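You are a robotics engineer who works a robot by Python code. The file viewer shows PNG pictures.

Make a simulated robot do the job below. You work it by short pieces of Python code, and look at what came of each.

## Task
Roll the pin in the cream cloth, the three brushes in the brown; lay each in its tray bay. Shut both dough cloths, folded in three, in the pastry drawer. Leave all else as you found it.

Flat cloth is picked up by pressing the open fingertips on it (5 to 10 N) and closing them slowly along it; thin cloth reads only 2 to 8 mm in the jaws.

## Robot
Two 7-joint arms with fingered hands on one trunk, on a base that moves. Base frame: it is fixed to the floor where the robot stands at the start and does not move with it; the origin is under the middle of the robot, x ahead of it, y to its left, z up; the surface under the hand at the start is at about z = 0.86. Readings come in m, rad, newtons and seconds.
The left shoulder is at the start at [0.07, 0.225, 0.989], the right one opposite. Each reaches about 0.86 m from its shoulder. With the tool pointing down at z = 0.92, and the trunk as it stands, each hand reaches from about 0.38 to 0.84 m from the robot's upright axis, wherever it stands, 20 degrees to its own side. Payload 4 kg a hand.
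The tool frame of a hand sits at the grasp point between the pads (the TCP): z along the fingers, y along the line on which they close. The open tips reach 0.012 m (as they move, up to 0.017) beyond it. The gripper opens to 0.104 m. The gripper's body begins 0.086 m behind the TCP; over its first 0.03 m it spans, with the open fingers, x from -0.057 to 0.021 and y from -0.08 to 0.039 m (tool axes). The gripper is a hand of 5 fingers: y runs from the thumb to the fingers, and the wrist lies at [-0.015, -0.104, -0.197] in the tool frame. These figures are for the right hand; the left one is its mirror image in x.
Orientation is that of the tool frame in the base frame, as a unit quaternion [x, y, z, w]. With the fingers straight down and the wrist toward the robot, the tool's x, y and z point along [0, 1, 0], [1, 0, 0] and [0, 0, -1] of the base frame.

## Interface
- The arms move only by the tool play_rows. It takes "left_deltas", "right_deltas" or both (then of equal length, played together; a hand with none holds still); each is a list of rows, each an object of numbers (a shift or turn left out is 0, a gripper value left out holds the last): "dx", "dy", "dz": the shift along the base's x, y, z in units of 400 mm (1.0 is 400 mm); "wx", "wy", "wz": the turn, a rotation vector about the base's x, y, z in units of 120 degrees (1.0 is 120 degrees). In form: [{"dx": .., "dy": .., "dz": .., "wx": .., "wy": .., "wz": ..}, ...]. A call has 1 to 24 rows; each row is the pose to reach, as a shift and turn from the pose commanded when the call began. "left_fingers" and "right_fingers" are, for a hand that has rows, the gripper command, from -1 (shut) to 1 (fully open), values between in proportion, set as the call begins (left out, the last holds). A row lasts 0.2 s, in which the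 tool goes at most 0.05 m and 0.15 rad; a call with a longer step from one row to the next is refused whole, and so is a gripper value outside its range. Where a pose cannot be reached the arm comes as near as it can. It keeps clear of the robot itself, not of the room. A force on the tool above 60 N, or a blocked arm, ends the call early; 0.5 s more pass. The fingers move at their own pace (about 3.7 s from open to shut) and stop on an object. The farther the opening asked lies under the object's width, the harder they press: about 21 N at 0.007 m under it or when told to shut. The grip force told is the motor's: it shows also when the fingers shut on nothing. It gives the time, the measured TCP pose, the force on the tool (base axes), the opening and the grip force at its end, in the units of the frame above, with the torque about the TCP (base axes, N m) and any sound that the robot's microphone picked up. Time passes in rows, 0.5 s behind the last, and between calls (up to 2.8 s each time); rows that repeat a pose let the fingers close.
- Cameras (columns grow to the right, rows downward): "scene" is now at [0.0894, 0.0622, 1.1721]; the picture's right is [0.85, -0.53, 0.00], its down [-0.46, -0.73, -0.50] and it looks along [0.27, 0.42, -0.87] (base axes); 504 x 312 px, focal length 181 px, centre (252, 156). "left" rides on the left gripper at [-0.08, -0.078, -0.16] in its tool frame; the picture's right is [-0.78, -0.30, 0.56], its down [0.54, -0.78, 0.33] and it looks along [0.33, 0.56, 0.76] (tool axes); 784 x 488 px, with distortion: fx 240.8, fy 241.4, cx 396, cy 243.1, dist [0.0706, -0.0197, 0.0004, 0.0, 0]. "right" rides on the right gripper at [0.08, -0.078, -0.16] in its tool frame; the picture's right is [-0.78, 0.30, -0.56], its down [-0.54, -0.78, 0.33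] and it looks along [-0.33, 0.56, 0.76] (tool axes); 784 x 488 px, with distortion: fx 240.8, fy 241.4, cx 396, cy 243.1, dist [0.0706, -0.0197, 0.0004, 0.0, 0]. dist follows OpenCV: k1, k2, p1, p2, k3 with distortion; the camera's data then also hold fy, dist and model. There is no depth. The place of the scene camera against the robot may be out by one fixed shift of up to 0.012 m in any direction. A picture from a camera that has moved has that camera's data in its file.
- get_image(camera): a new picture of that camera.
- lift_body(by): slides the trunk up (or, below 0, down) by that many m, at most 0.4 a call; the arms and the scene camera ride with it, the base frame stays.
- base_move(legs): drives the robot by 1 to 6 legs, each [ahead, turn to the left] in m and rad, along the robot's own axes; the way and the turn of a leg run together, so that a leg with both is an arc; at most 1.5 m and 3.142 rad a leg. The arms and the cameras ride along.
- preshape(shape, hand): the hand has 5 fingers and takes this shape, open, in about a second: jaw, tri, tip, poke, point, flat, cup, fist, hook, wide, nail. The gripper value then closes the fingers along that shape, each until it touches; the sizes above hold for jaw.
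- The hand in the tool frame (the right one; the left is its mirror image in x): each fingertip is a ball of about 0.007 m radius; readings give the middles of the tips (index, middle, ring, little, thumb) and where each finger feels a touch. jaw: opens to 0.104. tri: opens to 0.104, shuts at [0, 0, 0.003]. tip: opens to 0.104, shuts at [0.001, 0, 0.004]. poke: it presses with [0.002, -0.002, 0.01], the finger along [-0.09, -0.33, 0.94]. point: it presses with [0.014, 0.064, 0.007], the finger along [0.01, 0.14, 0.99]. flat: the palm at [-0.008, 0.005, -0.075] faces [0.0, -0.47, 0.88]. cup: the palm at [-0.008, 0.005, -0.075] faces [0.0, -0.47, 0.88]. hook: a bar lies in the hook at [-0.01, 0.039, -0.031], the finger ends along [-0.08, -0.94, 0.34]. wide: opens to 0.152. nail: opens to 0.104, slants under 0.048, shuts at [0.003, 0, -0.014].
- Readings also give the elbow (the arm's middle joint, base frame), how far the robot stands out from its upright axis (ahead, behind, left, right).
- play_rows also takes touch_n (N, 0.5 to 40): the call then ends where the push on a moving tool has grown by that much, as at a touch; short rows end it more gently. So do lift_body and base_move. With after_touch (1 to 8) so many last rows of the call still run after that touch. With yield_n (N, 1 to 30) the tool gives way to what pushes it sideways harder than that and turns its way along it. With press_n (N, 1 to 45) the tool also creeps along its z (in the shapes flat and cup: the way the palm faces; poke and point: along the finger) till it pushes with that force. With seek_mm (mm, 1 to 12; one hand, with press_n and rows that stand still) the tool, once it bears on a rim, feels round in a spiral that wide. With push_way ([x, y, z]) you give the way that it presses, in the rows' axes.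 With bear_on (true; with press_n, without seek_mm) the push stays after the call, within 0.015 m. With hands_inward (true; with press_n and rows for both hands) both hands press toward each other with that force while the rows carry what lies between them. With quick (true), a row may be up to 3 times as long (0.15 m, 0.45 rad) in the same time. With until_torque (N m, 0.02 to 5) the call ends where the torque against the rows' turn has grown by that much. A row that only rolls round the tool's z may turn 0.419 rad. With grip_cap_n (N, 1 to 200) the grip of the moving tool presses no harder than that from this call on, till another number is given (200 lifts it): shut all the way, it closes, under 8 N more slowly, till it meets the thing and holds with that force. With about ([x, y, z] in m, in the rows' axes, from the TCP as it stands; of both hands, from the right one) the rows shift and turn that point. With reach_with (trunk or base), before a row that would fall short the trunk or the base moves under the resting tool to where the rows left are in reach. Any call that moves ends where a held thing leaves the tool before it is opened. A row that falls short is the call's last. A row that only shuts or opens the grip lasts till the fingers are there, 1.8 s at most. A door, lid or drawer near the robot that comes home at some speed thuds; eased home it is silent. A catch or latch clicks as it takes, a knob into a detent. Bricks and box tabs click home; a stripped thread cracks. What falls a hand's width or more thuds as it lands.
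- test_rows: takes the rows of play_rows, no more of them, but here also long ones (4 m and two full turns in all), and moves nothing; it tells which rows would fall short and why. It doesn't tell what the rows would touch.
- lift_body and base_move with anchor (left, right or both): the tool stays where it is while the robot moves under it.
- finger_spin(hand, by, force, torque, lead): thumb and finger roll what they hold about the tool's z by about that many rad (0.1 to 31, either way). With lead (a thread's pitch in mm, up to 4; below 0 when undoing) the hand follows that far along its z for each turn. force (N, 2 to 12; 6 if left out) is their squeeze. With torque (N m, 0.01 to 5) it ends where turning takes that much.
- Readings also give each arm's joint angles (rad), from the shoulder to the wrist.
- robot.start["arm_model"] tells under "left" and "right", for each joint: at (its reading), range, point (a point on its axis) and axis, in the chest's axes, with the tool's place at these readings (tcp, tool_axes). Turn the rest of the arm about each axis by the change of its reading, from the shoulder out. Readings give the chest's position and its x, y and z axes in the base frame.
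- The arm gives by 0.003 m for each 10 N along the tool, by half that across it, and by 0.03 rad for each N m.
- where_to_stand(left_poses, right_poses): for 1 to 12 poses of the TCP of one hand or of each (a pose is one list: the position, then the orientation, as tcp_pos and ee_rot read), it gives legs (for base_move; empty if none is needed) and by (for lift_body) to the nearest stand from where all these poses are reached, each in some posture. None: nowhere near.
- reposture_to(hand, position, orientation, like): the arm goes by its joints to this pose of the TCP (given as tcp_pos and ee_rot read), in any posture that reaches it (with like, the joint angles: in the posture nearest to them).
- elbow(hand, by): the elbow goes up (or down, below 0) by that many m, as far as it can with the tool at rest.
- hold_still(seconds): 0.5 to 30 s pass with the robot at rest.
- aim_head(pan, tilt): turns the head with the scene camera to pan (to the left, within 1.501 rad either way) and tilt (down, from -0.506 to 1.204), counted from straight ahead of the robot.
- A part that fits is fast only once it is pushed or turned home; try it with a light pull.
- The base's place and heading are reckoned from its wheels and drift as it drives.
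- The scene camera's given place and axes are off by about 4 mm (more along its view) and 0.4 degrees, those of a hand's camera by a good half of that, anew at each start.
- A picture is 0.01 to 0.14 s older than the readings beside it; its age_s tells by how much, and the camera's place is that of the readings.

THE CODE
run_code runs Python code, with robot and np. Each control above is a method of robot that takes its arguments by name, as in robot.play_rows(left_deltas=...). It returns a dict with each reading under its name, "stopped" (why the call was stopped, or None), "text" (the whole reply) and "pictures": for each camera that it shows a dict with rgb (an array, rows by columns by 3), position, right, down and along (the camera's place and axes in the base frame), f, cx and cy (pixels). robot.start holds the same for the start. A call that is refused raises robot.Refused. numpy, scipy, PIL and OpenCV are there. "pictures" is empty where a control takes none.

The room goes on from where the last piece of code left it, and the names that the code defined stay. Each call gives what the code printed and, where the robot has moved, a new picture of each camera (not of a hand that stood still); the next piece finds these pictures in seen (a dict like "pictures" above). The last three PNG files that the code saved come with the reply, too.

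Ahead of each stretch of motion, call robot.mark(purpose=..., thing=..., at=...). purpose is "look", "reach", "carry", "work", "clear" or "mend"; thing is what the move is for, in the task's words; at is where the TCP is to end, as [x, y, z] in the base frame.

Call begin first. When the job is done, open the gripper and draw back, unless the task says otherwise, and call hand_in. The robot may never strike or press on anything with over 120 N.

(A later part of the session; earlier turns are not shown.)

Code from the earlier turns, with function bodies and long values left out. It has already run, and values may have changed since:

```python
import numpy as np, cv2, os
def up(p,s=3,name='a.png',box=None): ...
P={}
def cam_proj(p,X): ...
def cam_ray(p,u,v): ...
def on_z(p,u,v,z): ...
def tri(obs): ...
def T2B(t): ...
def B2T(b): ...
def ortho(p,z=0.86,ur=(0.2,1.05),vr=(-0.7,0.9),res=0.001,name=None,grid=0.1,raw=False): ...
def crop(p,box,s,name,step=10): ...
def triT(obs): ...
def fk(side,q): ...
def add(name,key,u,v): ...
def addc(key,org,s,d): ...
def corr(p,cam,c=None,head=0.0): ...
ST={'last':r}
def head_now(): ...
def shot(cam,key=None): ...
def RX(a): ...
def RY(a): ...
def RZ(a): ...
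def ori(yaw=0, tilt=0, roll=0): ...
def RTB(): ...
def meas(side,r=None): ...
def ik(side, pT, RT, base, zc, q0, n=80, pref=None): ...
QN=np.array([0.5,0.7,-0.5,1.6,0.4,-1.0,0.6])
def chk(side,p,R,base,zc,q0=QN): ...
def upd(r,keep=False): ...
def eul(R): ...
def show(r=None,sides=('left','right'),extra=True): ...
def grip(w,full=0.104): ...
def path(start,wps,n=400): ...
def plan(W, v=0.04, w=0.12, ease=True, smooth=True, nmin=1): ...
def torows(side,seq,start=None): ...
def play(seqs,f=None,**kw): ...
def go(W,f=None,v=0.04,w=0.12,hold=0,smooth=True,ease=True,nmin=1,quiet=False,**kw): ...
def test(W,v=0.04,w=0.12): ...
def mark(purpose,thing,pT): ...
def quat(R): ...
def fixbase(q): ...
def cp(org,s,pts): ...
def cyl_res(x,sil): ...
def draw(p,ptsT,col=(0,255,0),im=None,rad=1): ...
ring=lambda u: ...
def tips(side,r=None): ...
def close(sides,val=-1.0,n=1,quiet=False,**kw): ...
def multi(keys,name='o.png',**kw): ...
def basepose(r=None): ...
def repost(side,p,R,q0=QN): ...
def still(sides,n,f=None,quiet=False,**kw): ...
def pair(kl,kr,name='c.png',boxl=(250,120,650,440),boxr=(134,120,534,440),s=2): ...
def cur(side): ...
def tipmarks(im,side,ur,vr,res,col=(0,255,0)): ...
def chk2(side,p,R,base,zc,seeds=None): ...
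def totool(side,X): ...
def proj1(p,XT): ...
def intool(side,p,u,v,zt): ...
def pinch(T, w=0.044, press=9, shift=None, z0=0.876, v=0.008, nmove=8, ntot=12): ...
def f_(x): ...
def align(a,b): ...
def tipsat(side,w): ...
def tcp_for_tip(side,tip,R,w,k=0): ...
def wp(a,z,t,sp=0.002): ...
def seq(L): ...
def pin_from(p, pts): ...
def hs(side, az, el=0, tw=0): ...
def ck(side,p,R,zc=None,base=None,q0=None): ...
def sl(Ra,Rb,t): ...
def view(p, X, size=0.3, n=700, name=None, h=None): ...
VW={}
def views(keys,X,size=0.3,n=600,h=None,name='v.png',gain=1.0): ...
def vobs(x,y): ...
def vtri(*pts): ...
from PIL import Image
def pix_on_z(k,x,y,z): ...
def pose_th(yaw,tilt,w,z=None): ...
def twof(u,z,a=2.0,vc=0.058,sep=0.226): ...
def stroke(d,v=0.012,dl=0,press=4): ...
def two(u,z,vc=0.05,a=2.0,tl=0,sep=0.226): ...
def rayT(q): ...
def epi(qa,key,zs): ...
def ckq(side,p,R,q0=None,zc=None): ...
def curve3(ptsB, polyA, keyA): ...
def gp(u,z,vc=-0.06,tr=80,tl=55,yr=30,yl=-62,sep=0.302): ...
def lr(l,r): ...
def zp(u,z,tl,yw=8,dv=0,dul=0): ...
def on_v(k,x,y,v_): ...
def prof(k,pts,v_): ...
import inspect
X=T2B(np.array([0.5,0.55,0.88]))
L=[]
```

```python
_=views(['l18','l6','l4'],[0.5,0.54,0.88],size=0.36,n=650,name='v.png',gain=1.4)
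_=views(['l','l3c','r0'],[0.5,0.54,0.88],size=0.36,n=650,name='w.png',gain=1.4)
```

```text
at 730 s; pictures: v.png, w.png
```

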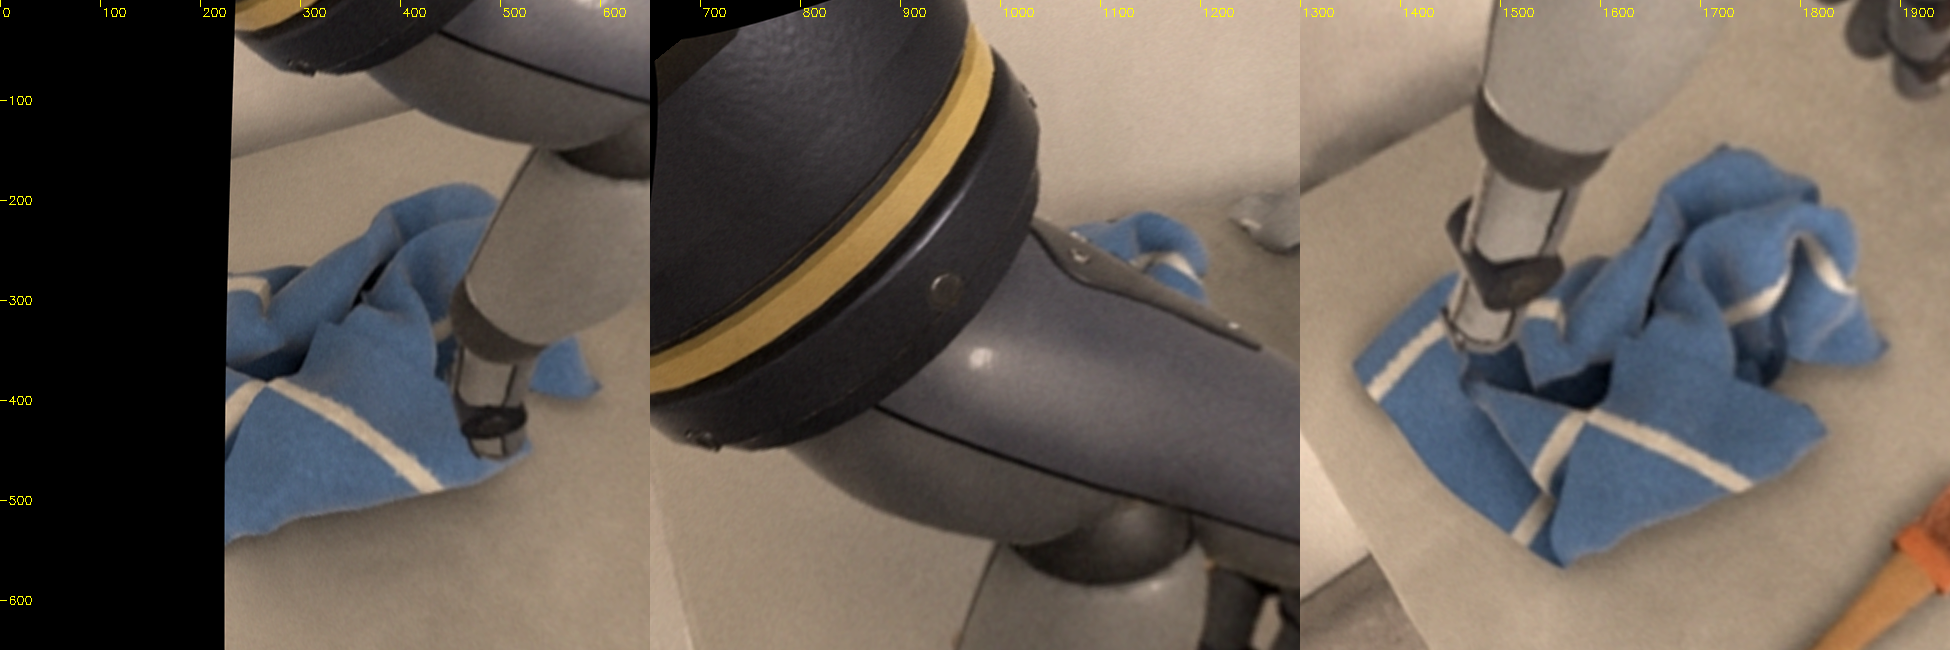

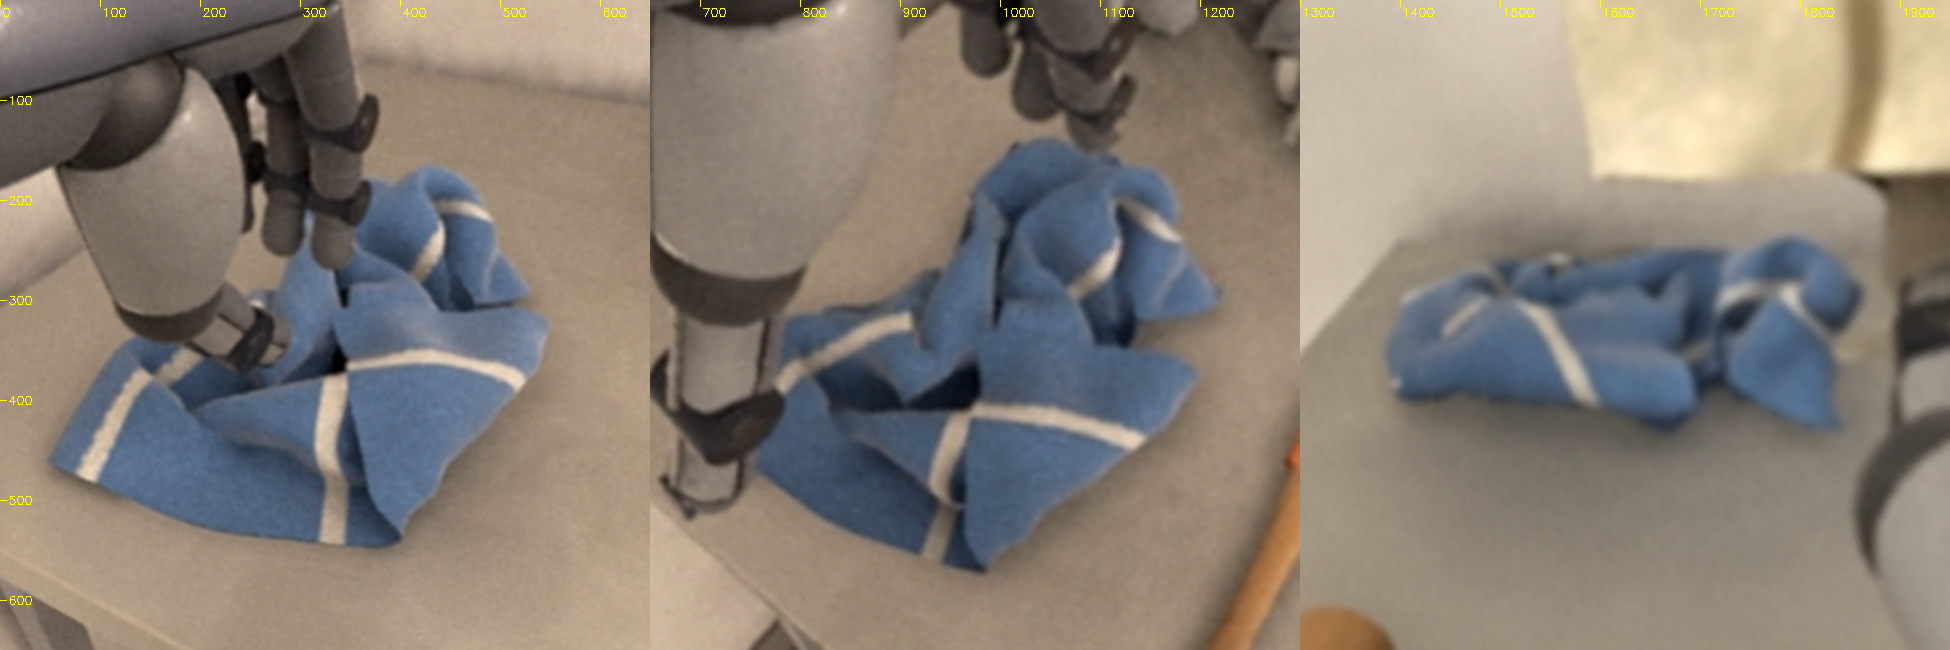

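```python
_=views(['l18','l4','l3c'],[0.51,0.55,0.905],size=0.14,n=650,name='v.png',gain=1.5)
VW1=dict(VW)
_=views(['l','r0','r'],[0.51,0.55,0.905],size=0.14,n=650,name='w.png',gain=1.5)
VW2=dict(VW)
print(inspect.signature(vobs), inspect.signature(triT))
```

```text
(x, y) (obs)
at 730 s; pictures: v.png, w.png
```

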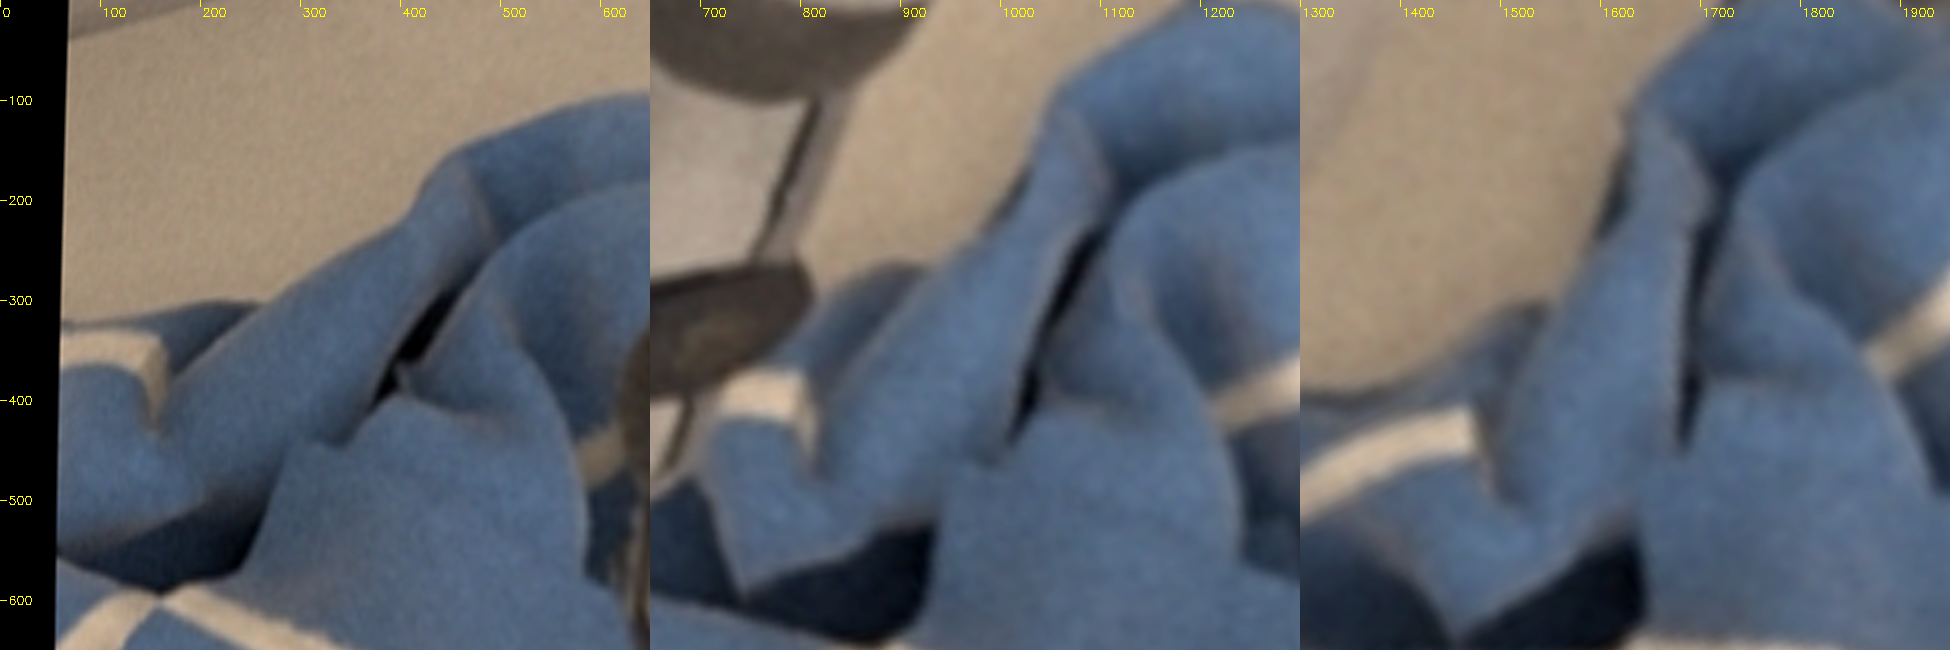

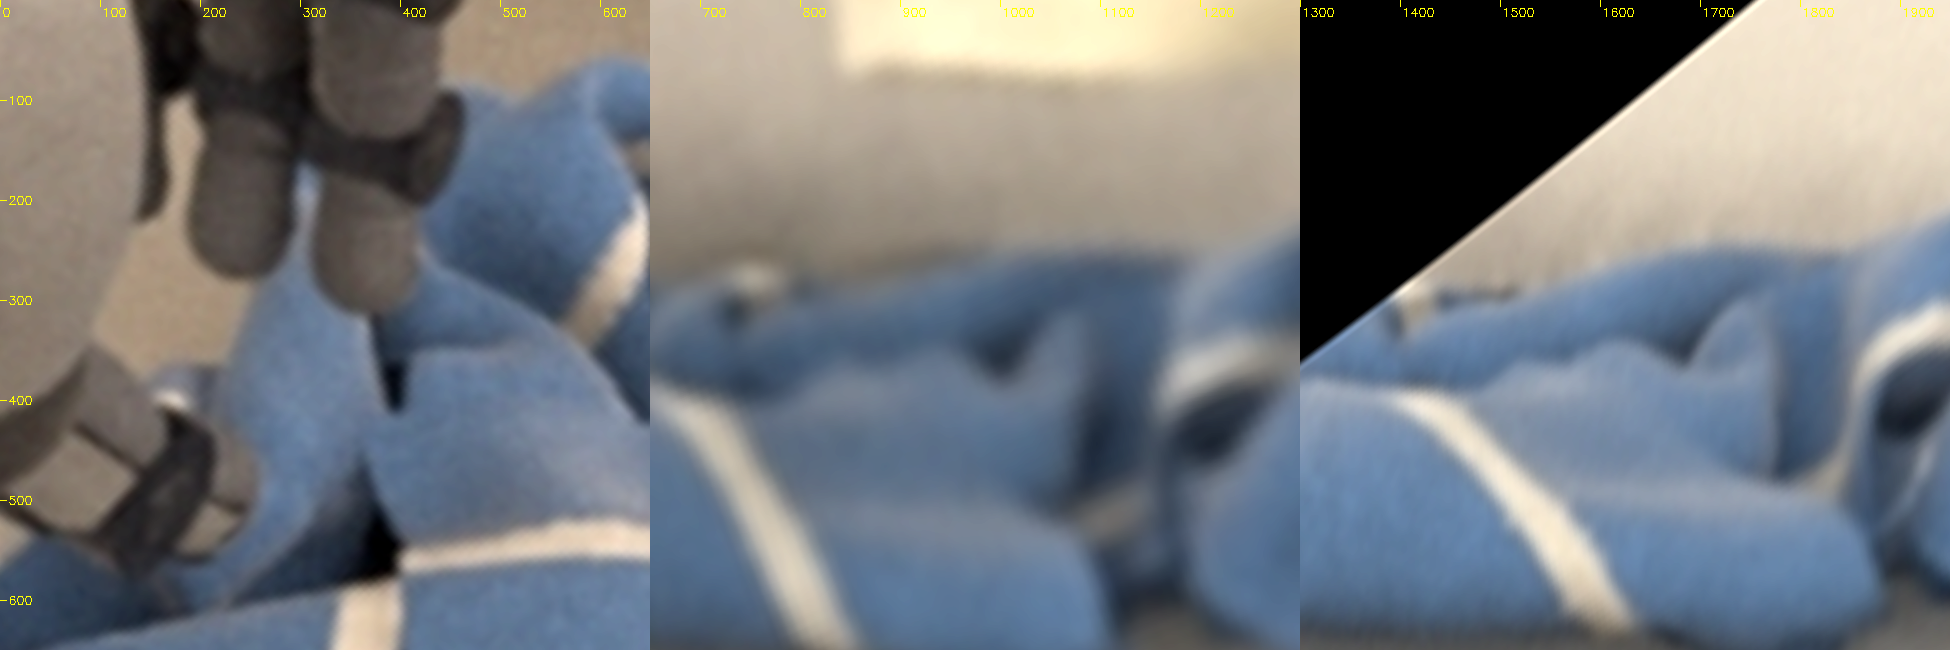

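```python
def ob(VWx,x,y):
    VW.clear(); VW.update(VWx); return vobs(x,y)
def t3(a,b):
    return triT([ob(VW1,*q) for q in a]+[ob(VW2,*q) for q in b])
print('corner',t3([(478,285),(1112,245),(1735,225)],[(1075,305),(1765,290)]))
print('corner2',t3([(478,285)],[(1765,290)]))
print('hump',t3([(395,398),(1055,402),(1705,382)],[(412,352),(935,348),(1615,340)]))
print('hump0',t3([(298,438),(945,460),(1630,470)],[(365,450),(835,365),(1525,360)]))
print('stripe end',t3([(165,592)],[(402,560),(665,385),(1405,395)]))
print('valley',t3([(585,530),(1238,520)],[(1075,490),(1772,470)]))
print('right edge mid',t3([(545,390),(1190,370),(1850,350)],[(1088,390),(1778,380)]))
print('left edge',t3([(425,365),(1050,345),(1700,320)],[(1015,370),(1690,365)]))
_=views(['l','s','l4'],[0.38,0.6,0.865],size=0.14,n=600,name='v.png',gain=1.5)
```

```text
corner (array([0.5385, 0.5407, 0.9148]), array([3.8, 2.1, 1.2, 2.8, 0.7]))
corner2 (array([0.5387, 0.5355, 0.9159]), array([0.3, 0.2]))
hump (array([0.5074, 0.5246, 0.9084]), array([5.5, 2.3, 0.8, 2.3, 1.7, 1.8]))
hump0 (array([0.4855, 0.5273, 0.9019]), array([7.1, 1.1, 0.9, 3.6, 1.5, 1.6]))
stripe end (array([0.4535, 0.5037, 0.9036]), array([2.7, 2.2, 2. , 7.6]))
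valley (array([0.5333, 0.4846, 0.8923]), array([1.4, 1.4, 0.7, 0.4]))
right edge mid (array([0.5382, 0.5109, 0.9045]), array([2.8, 1.8, 1.6, 0.9, 0.9]))
left edge (array([0.5227, 0.5372, 0.8997]), array([4.7, 0.8, 1.3, 1.3, 0.3]))
at 730 s; pictures: v.png
```

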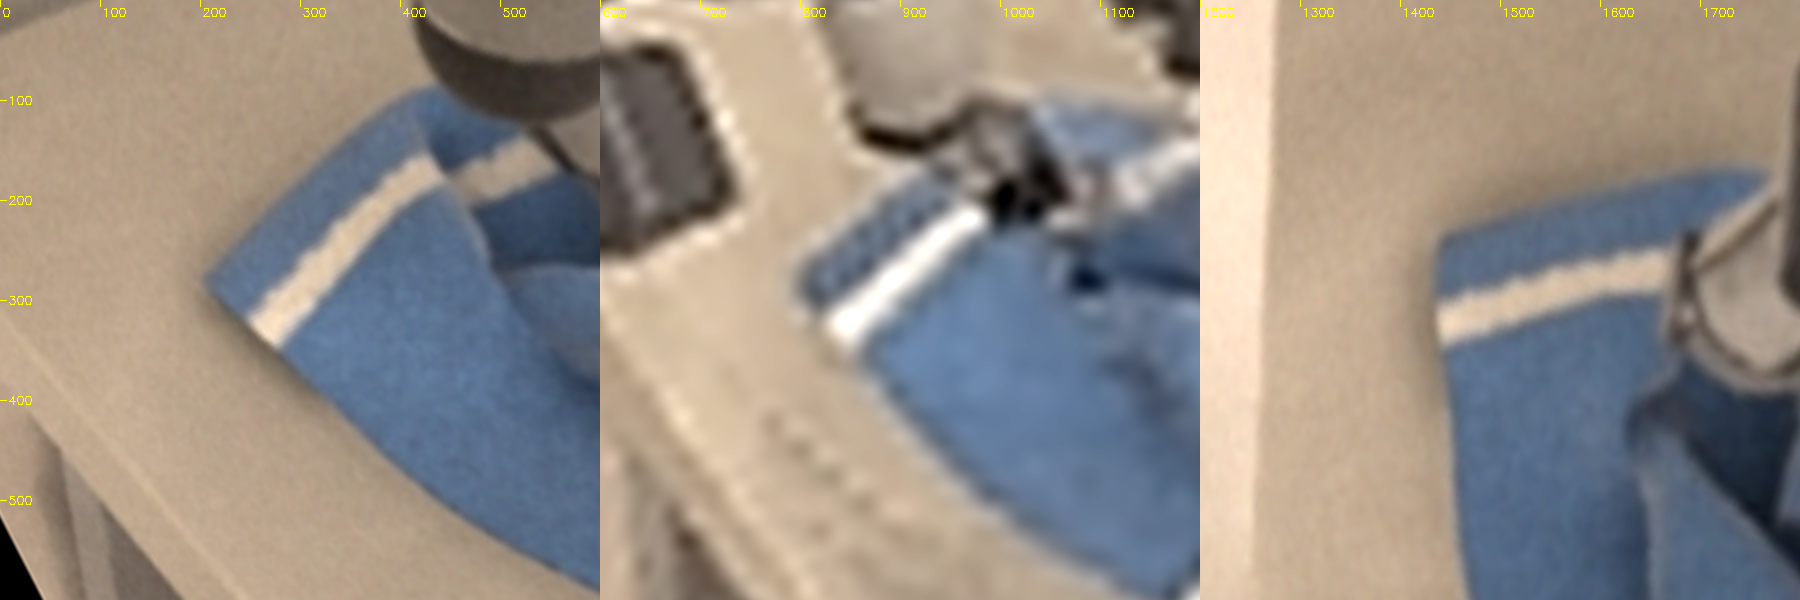

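```python
print('A',vtri((205,282),(790,280),(1440,240)))
print('A long edge',vtri((400,95),(925,175),(1720,170)))
print('stripe',vtri((268,335),(840,335),(1438,328)))
print([l for l in ST['last']['text'].split('\n') if 'stands' in l or 'trunk' in l])
print([ (j['range']) for j in robot.start['arm_model']['right']['joints']] if 'joints' in robot.start['arm_model']['right'] else robot.start['arm_model']['right'].keys())
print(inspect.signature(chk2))
Bp=np.array([0.535,0.53,0.905]); Ap=np.array([0.365,0.608,0.865])
for base in [(0.02,0.082,0.95),(0.05,0.10,0.8),(0.02,0.09,0.6)]:
  for zc in (1.23,1.33):
    for (y,t,ro) in [(0,0,0),(15,0,0),(15,0,20),(15,0,-20),(30,0,0),(15,-20,0)]:
        b=chk2('right',Bp,ori(y,t,ro),base,zc,seeds=[np.array(ST['last']['right_joint angles']),QN])
        print(base,zc,(y,t,ro),'q',b[1].round(2),'err',round(b[2],3),round(b[3],3),'el',b[4].round(2),'m',round(b[5],2))
print(ori(0,0,20).round(2))
```

```text
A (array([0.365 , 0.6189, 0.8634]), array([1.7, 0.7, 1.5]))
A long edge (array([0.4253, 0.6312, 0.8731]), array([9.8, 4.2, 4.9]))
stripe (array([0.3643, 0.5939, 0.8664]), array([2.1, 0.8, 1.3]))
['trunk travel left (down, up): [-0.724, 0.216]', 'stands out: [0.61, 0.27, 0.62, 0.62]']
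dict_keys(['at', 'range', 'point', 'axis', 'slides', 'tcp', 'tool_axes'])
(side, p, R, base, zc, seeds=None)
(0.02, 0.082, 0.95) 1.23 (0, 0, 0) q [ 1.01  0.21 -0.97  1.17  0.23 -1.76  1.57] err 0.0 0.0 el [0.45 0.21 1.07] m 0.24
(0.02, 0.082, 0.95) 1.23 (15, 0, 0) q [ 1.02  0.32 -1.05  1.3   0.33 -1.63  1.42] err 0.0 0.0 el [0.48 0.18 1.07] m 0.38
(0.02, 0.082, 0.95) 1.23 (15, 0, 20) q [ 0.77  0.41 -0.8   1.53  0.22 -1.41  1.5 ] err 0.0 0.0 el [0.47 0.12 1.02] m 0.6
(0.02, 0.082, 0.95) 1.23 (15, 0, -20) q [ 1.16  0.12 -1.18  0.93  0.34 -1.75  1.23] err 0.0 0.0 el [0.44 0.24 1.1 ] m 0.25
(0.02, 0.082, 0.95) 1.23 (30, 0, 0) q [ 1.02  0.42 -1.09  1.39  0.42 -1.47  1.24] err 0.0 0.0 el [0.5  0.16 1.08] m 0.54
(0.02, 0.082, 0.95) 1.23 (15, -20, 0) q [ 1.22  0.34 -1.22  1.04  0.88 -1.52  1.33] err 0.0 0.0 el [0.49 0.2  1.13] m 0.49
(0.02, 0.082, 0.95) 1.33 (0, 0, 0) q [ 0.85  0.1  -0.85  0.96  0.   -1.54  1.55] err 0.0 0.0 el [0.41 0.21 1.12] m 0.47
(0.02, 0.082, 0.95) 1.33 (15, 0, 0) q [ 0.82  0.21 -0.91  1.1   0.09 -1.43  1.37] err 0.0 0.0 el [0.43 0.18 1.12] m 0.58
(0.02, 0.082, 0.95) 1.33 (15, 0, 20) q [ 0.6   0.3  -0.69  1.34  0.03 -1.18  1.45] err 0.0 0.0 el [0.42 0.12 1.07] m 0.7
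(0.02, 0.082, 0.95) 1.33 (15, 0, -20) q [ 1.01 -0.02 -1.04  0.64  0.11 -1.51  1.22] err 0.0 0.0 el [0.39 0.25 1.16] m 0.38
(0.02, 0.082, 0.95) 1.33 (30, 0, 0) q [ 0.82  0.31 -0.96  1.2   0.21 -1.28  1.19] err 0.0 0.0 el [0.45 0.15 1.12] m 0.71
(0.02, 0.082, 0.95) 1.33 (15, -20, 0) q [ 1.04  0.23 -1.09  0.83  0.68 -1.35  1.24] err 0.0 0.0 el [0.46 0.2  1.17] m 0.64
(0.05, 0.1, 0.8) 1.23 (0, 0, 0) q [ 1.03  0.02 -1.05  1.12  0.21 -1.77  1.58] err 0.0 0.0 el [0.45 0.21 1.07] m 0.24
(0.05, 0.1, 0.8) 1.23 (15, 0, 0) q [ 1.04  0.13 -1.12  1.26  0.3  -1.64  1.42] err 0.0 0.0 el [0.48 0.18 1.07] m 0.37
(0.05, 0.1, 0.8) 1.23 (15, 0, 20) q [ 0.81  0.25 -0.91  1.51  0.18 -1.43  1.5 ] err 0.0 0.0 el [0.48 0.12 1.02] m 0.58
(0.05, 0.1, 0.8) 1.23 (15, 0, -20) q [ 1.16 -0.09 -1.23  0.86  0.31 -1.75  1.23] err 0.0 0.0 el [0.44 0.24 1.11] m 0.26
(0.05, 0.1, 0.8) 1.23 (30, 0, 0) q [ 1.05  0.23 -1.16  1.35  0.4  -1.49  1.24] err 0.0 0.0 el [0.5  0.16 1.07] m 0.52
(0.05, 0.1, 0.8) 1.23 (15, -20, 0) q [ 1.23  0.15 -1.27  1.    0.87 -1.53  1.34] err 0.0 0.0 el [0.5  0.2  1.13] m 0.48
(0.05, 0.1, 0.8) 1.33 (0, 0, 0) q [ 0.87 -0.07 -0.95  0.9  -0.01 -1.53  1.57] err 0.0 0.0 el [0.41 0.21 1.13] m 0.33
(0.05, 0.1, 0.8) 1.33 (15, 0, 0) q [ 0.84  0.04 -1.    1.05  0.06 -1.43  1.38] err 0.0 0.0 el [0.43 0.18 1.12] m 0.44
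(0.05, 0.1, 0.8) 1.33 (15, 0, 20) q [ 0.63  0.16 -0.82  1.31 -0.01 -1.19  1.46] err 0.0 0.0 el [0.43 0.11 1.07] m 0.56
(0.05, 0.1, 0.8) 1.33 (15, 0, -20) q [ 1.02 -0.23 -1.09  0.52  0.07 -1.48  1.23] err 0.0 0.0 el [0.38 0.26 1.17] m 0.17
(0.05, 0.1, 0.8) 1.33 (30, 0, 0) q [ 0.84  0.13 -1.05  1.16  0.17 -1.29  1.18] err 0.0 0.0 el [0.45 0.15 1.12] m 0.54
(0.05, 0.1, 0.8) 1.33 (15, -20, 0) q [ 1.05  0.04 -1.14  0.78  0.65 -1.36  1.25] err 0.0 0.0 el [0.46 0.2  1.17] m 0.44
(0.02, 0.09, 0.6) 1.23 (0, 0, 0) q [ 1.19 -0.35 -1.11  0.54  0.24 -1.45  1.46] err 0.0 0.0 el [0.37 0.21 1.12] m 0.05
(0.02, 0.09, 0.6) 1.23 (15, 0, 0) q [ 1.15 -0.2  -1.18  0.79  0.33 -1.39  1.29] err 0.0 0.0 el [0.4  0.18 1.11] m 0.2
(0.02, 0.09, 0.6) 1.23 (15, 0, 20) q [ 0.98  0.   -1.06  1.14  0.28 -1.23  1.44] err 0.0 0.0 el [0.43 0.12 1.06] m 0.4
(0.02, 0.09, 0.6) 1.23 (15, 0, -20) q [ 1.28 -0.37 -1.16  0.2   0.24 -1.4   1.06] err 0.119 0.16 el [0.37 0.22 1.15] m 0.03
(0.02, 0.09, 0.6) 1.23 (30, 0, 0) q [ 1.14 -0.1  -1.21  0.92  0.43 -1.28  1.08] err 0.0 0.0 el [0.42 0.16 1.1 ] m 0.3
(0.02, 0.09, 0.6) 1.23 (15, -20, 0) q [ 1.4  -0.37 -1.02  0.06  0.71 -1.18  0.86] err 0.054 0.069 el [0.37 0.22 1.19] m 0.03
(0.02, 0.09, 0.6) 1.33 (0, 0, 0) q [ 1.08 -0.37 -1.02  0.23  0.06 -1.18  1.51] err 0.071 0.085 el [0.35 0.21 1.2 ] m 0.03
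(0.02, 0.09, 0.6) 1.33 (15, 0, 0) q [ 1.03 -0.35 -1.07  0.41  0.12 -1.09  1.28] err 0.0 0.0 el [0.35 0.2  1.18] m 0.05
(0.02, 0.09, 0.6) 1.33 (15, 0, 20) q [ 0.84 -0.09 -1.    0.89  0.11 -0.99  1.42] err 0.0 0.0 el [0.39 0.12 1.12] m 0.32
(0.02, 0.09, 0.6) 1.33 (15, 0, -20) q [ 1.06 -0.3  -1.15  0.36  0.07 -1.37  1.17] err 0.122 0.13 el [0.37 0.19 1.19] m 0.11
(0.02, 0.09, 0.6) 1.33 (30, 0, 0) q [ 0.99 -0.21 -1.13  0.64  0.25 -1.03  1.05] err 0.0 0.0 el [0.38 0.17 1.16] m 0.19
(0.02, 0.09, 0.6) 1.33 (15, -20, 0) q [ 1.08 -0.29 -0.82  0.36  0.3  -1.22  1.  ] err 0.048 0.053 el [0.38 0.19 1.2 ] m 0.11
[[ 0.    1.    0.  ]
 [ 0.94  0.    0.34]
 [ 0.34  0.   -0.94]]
at 730 s; pictures: none, as the robot has not moved
```

```python
mark('reach','blue dough cloth',[0.535,0.53,0.905])
r=upd(robot.base_move(legs=[[0.0,0.586],[0.11,0.0]],anchor='left')); show()
r=upd(robot.preshape(shape='tip',hand='right')); show(sides=('right',))
print(r['right_fingertips'], r['right_width'])
print([l for l in r['text'].split('\n') if 'head' in l])
```

```text
t 737.3 stopped None base [0.022 0.081] 0.941 zc 1.2294
  left [0.3792 0.4885 0.9989] ytr [-0.5 24.9 -0.2] F [ 1.8 -0.4 -0.4] w 0.0199 g 0.1 el [-0.1   0.56  1.07] q [ 0.96  0.54 -1.13  1.89  0.81 -0.76  0.33]
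  right [0.6109 0.343  0.999 ] ytr [83.2 29.8 -0.1] F [-0.6 -2.1 -0.3] w 0.0191 g 0.1 el [ 0.54 -0.14  1.2 ] q [ 1.    1.43 -1.29  1.9   1.57 -0.16 -0.18]
t 738.2 stopped None base [0.022 0.08 ] 0.941 zc 1.2294
  right [0.6104 0.3421 0.9995] ytr [83.2 29.8 -0.1] F [-0.7 -1.8 -0.4] w 0.094 g 0.1 el [ 0.54 -0.14  1.2 ] q [ 1.    1.43 -1.29  1.9   1.57 -0.16 -0.18]
[[0.0003, 0.0568, 0.0026], [-0.0088, -0.005, -0.0438], [-0.0248, -0.0078, -0.0536], [-0.0363, -0.0096, -0.0571], [-0.0005, -0.0582, 0.0016]] 0.094
['robot x, y, heading: [-0.0056, 0.083, 1.271]', 'head pan, tilt: [0.351, 0.852]']
at 738 s; pictures: scene, right, left
```

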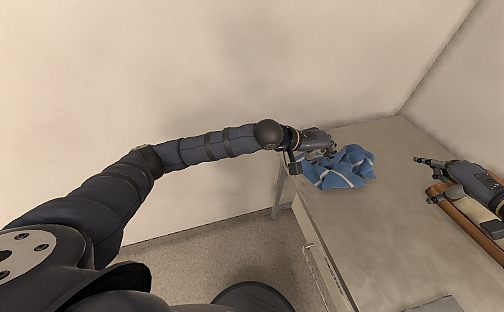

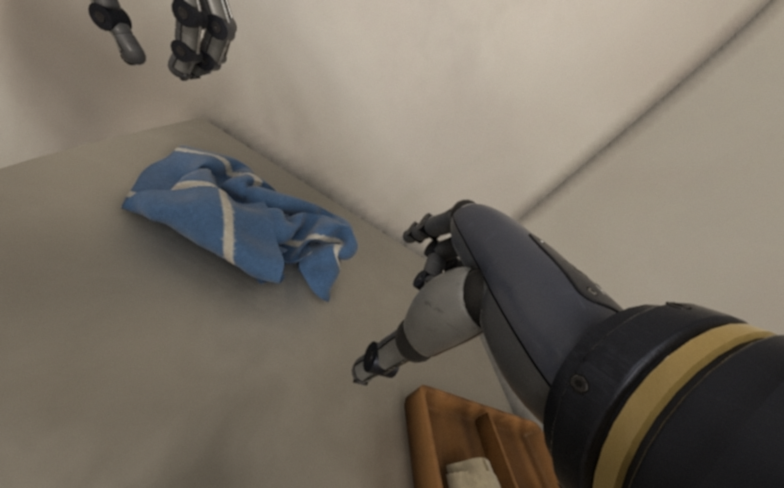

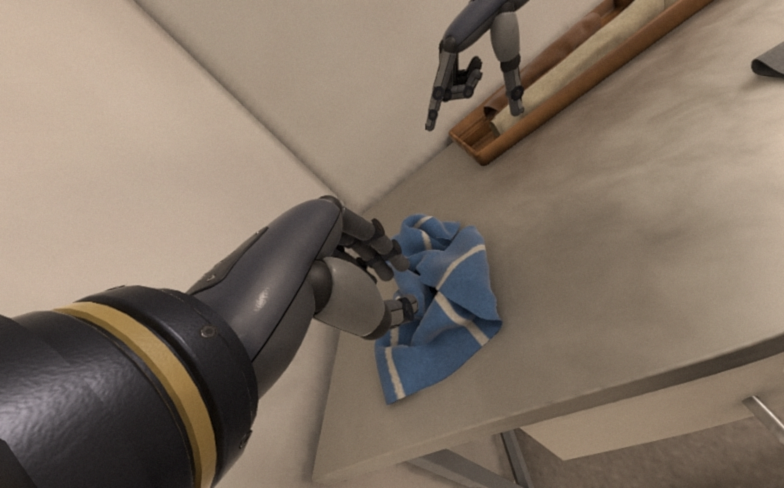

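```python
shot('left','la');shot('right','ra');shot('scene','sa')
upd(robot.aim_head(pan=-0.15,tilt=0.85))
RA=ori(-15,0); RB=ori(12,0,10)
W={'left':[([0.375,0.575,0.96],ori(-8,12)),([0.376,0.602,0.91],RA)],'right':[([0.585,0.45,1.005],ori(45,15,5)),([0.542,0.527,0.965],RB)]}
r=test(W)
if 'every row is in reach' in r['text']:
    mark('reach','blue dough cloth',[0.542,0.527,0.905])
    r=go(W,f={'left':grip(0.028),'right':grip(0.022)})
    print(r['right_fingertips'])
    shot('left','l');shot('right','r');shot('scene','s')
    _=views(['r','l','ra'],[0.545,0.53,0.91],size=0.16,n=650,name='v.png',gain=1.5)
```

```text
TEST 12 every row is in reach
left fingertips at the last pose, as now bent (base frame): [[0.178, 0.687, 0.906], [0.177, 0.704, 0.906], [0.176, 0.721, 0.909], [0.178, 0.735, 0.922], [0.143, 0.69, 0.907]]
right fingertips at the last pose, as now bent (base frame): [[0.391, 0.705, 0.963], [0.347, 0.658, 1.01], [0.353, 0.642, 1.015], [0.358, 0.631, 1.019], [0.291, 0.645, 0.963]]
t 743.4 stopped None base [0.022 0.08 ] 0.941 zc 1.2289
  left [0.3758 0.6021 0.9098] ytr [-14.8  -0.    0. ] F [ 0.9 -0.1 -0.4] w 0.0269 g 0.0 el [-0.02  0.56  1.11] q [ 1.18  0.35 -1.25  1.15  1.48 -1.   -0.55]
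  right [0.543  0.5279 0.9646] ytr [12.2  0.1  9.8] F [ 0.3 -1.3  0.1] w 0.0218 g 0.1 el [0.51 0.16 1.1 ] q [ 1.1   0.42 -1.07  1.46  0.45 -1.62  1.56]
   > left joints allow a turn about the tool's z of: [0.698, -2.094]
   > right joints allow a turn about the tool's z of: [1.396, -2.618]
[[0.0008, 0.0179, 0.0039], [-0.0094, -0.0041, -0.0475], [-0.025, -0.0071, -0.0556], [-0.0357, -0.0086, -0.0619], [0.0003, -0.0185, 0.0025]]
at 743 s; pictures: scene, right, left, v.png
```

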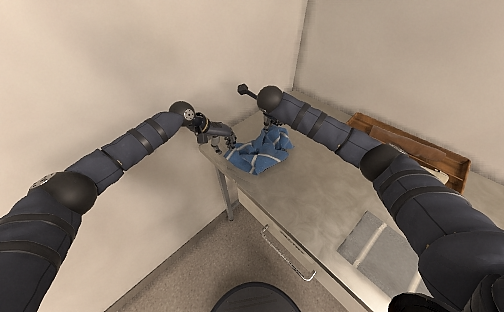

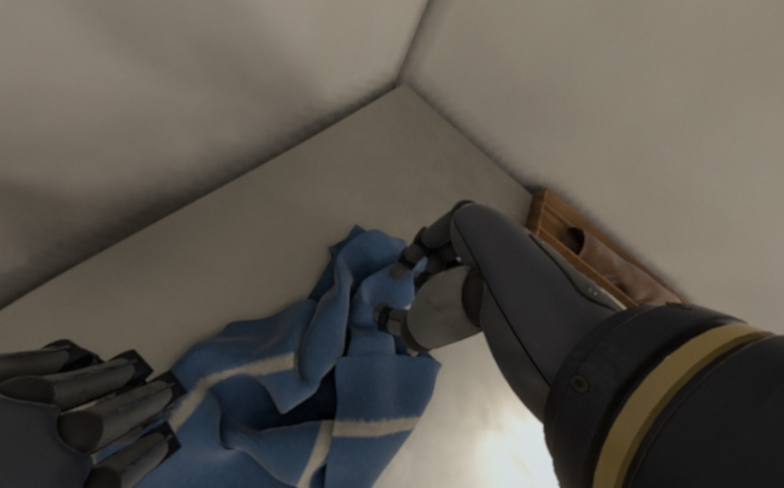

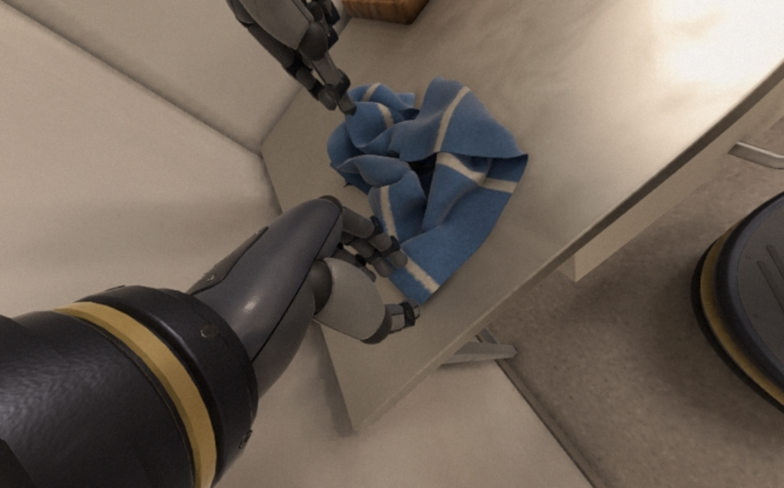

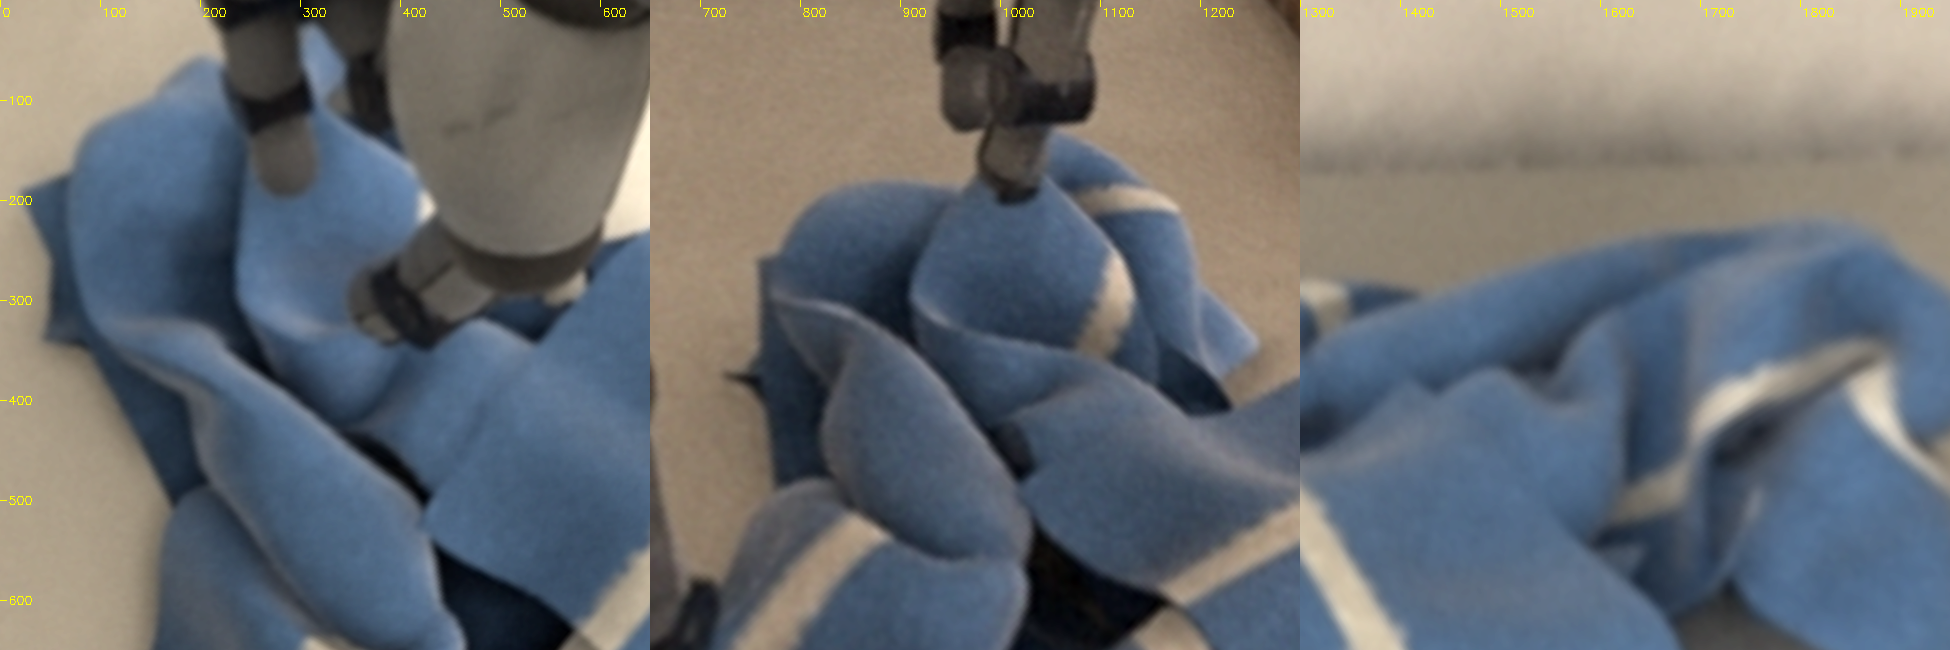

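```python
_=views(['r'],[0.52,0.55,0.89],size=0.30,n=1100,name='v.png',gain=1.7)
_=views(['l'],[0.50,0.54,0.89],size=0.34,n=1100,name='w.png',gain=1.6)
```

```text
at 743 s; pictures: v.png, w.png
```

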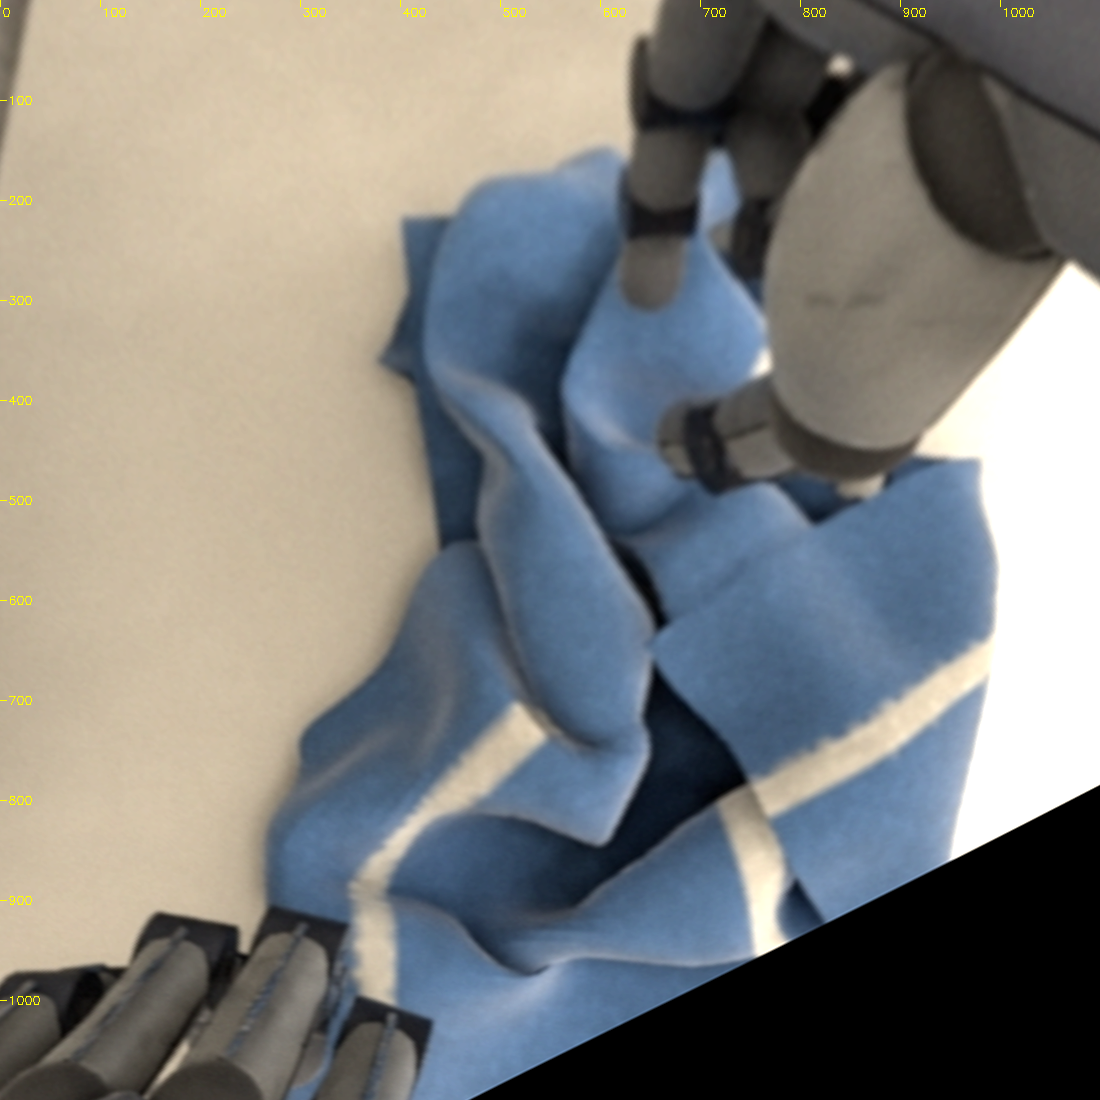

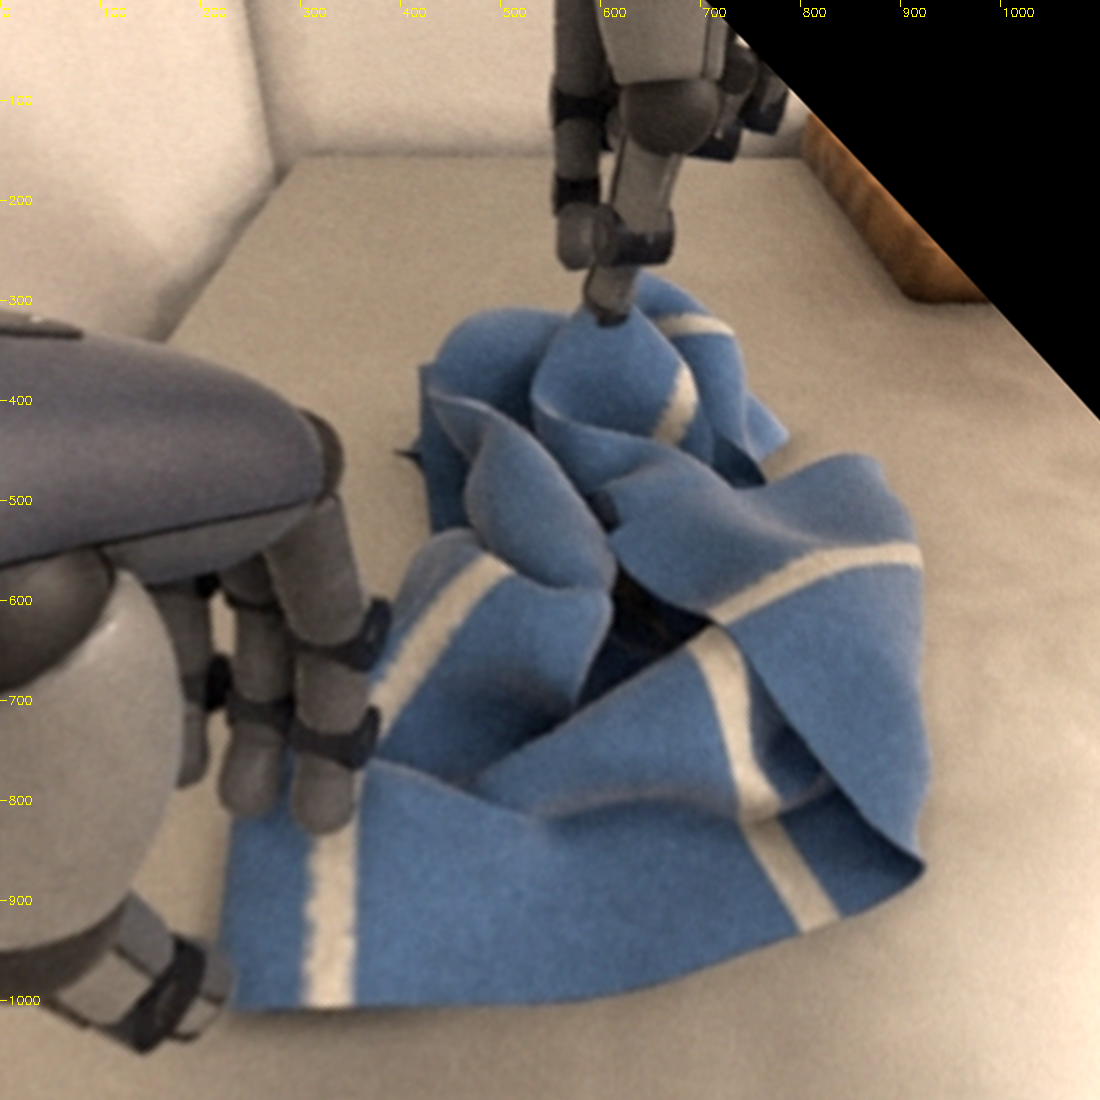

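```python
_=views(['r','l','ra'],[0.515,0.535,0.90],size=0.09,n=650,name='v.png',gain=1.9)
```

```text
at 743 s; pictures: v.png
```

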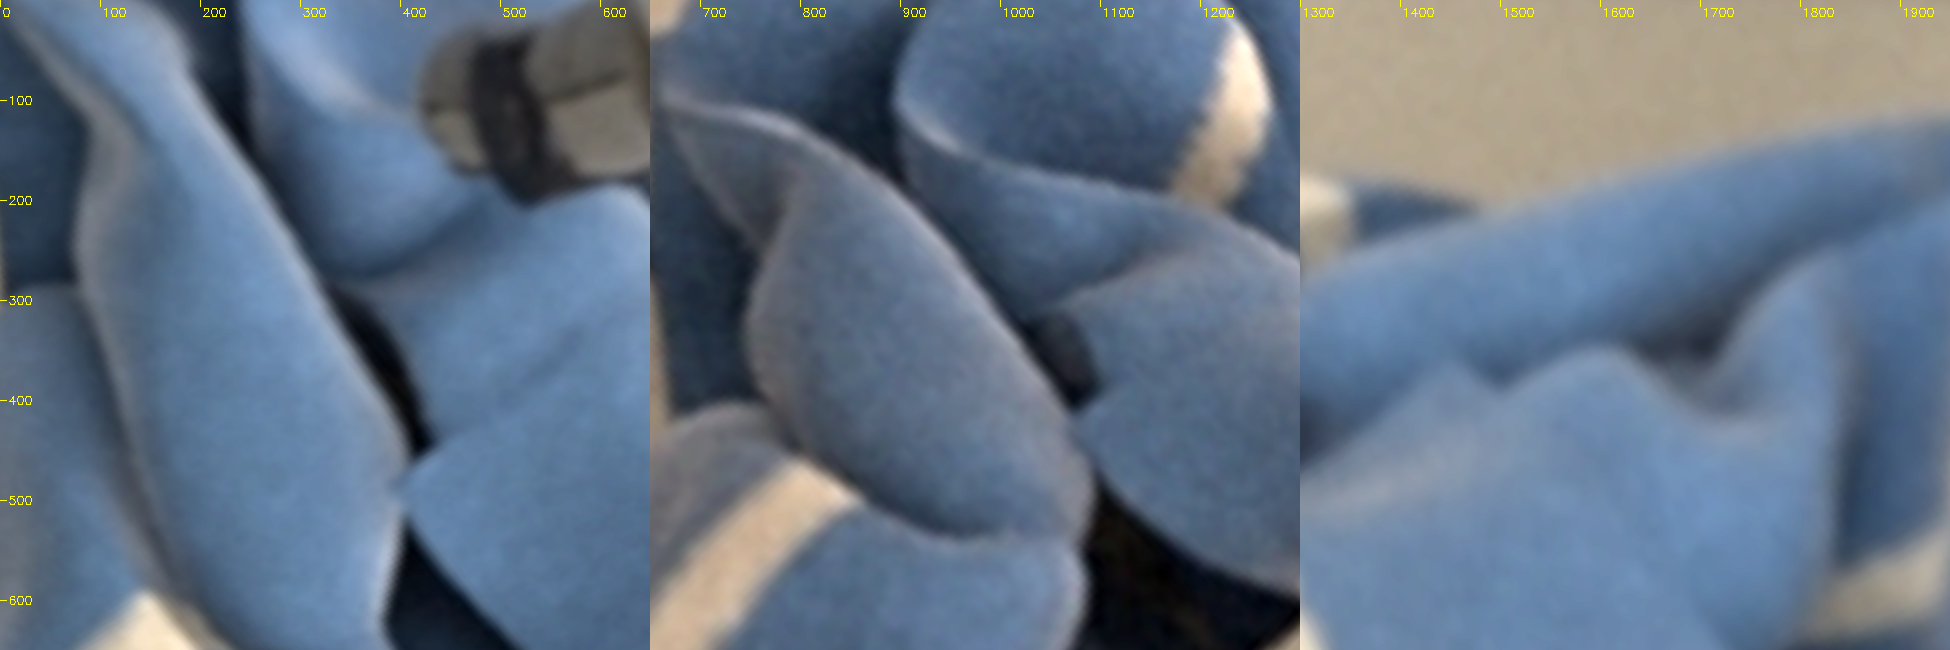

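```python
print('tip',vtri((392,490),(1072,415),(1455,362)))
print('notch',vtri((432,445),(1100,385),(1500,390)))
print('hump',vtri((385,310),(1062,300),(1600,345)))
im=views(['r','l','ra'],[0.52,0.50,0.90],size=0.14,n=650,name='v.png',gain=1.0)
out=[]
for i in range(3):
    a=im[:,650*i:650*(i+1)].astype(np.float32); g=a[...,2]+a[...,1]*0.5
    g=cv2.GaussianBlur(g,(0,0),3); d=g-cv2.GaussianBlur(g,(0,0),18)
    out.append(np.clip(128+d*14,0,255).astype(np.uint8))
Image.fromarray(np.hstack(out)).save('w.png')
_=views(['l','la','ra'],[0.42,0.51,0.88],size=0.26,n=650,name='v.png',gain=1.5)
```

```text
tip (array([0.4922, 0.5244, 0.901 ]), array([1.8, 1.4, 0.3]))
notch (array([0.4986, 0.5193, 0.9003]), array([1. , 1.1, 0.7]))
hump (array([0.514 , 0.5249, 0.9039]), array([3.7, 1.8, 2.1]))
at 743 s; pictures: w.png, v.png
```

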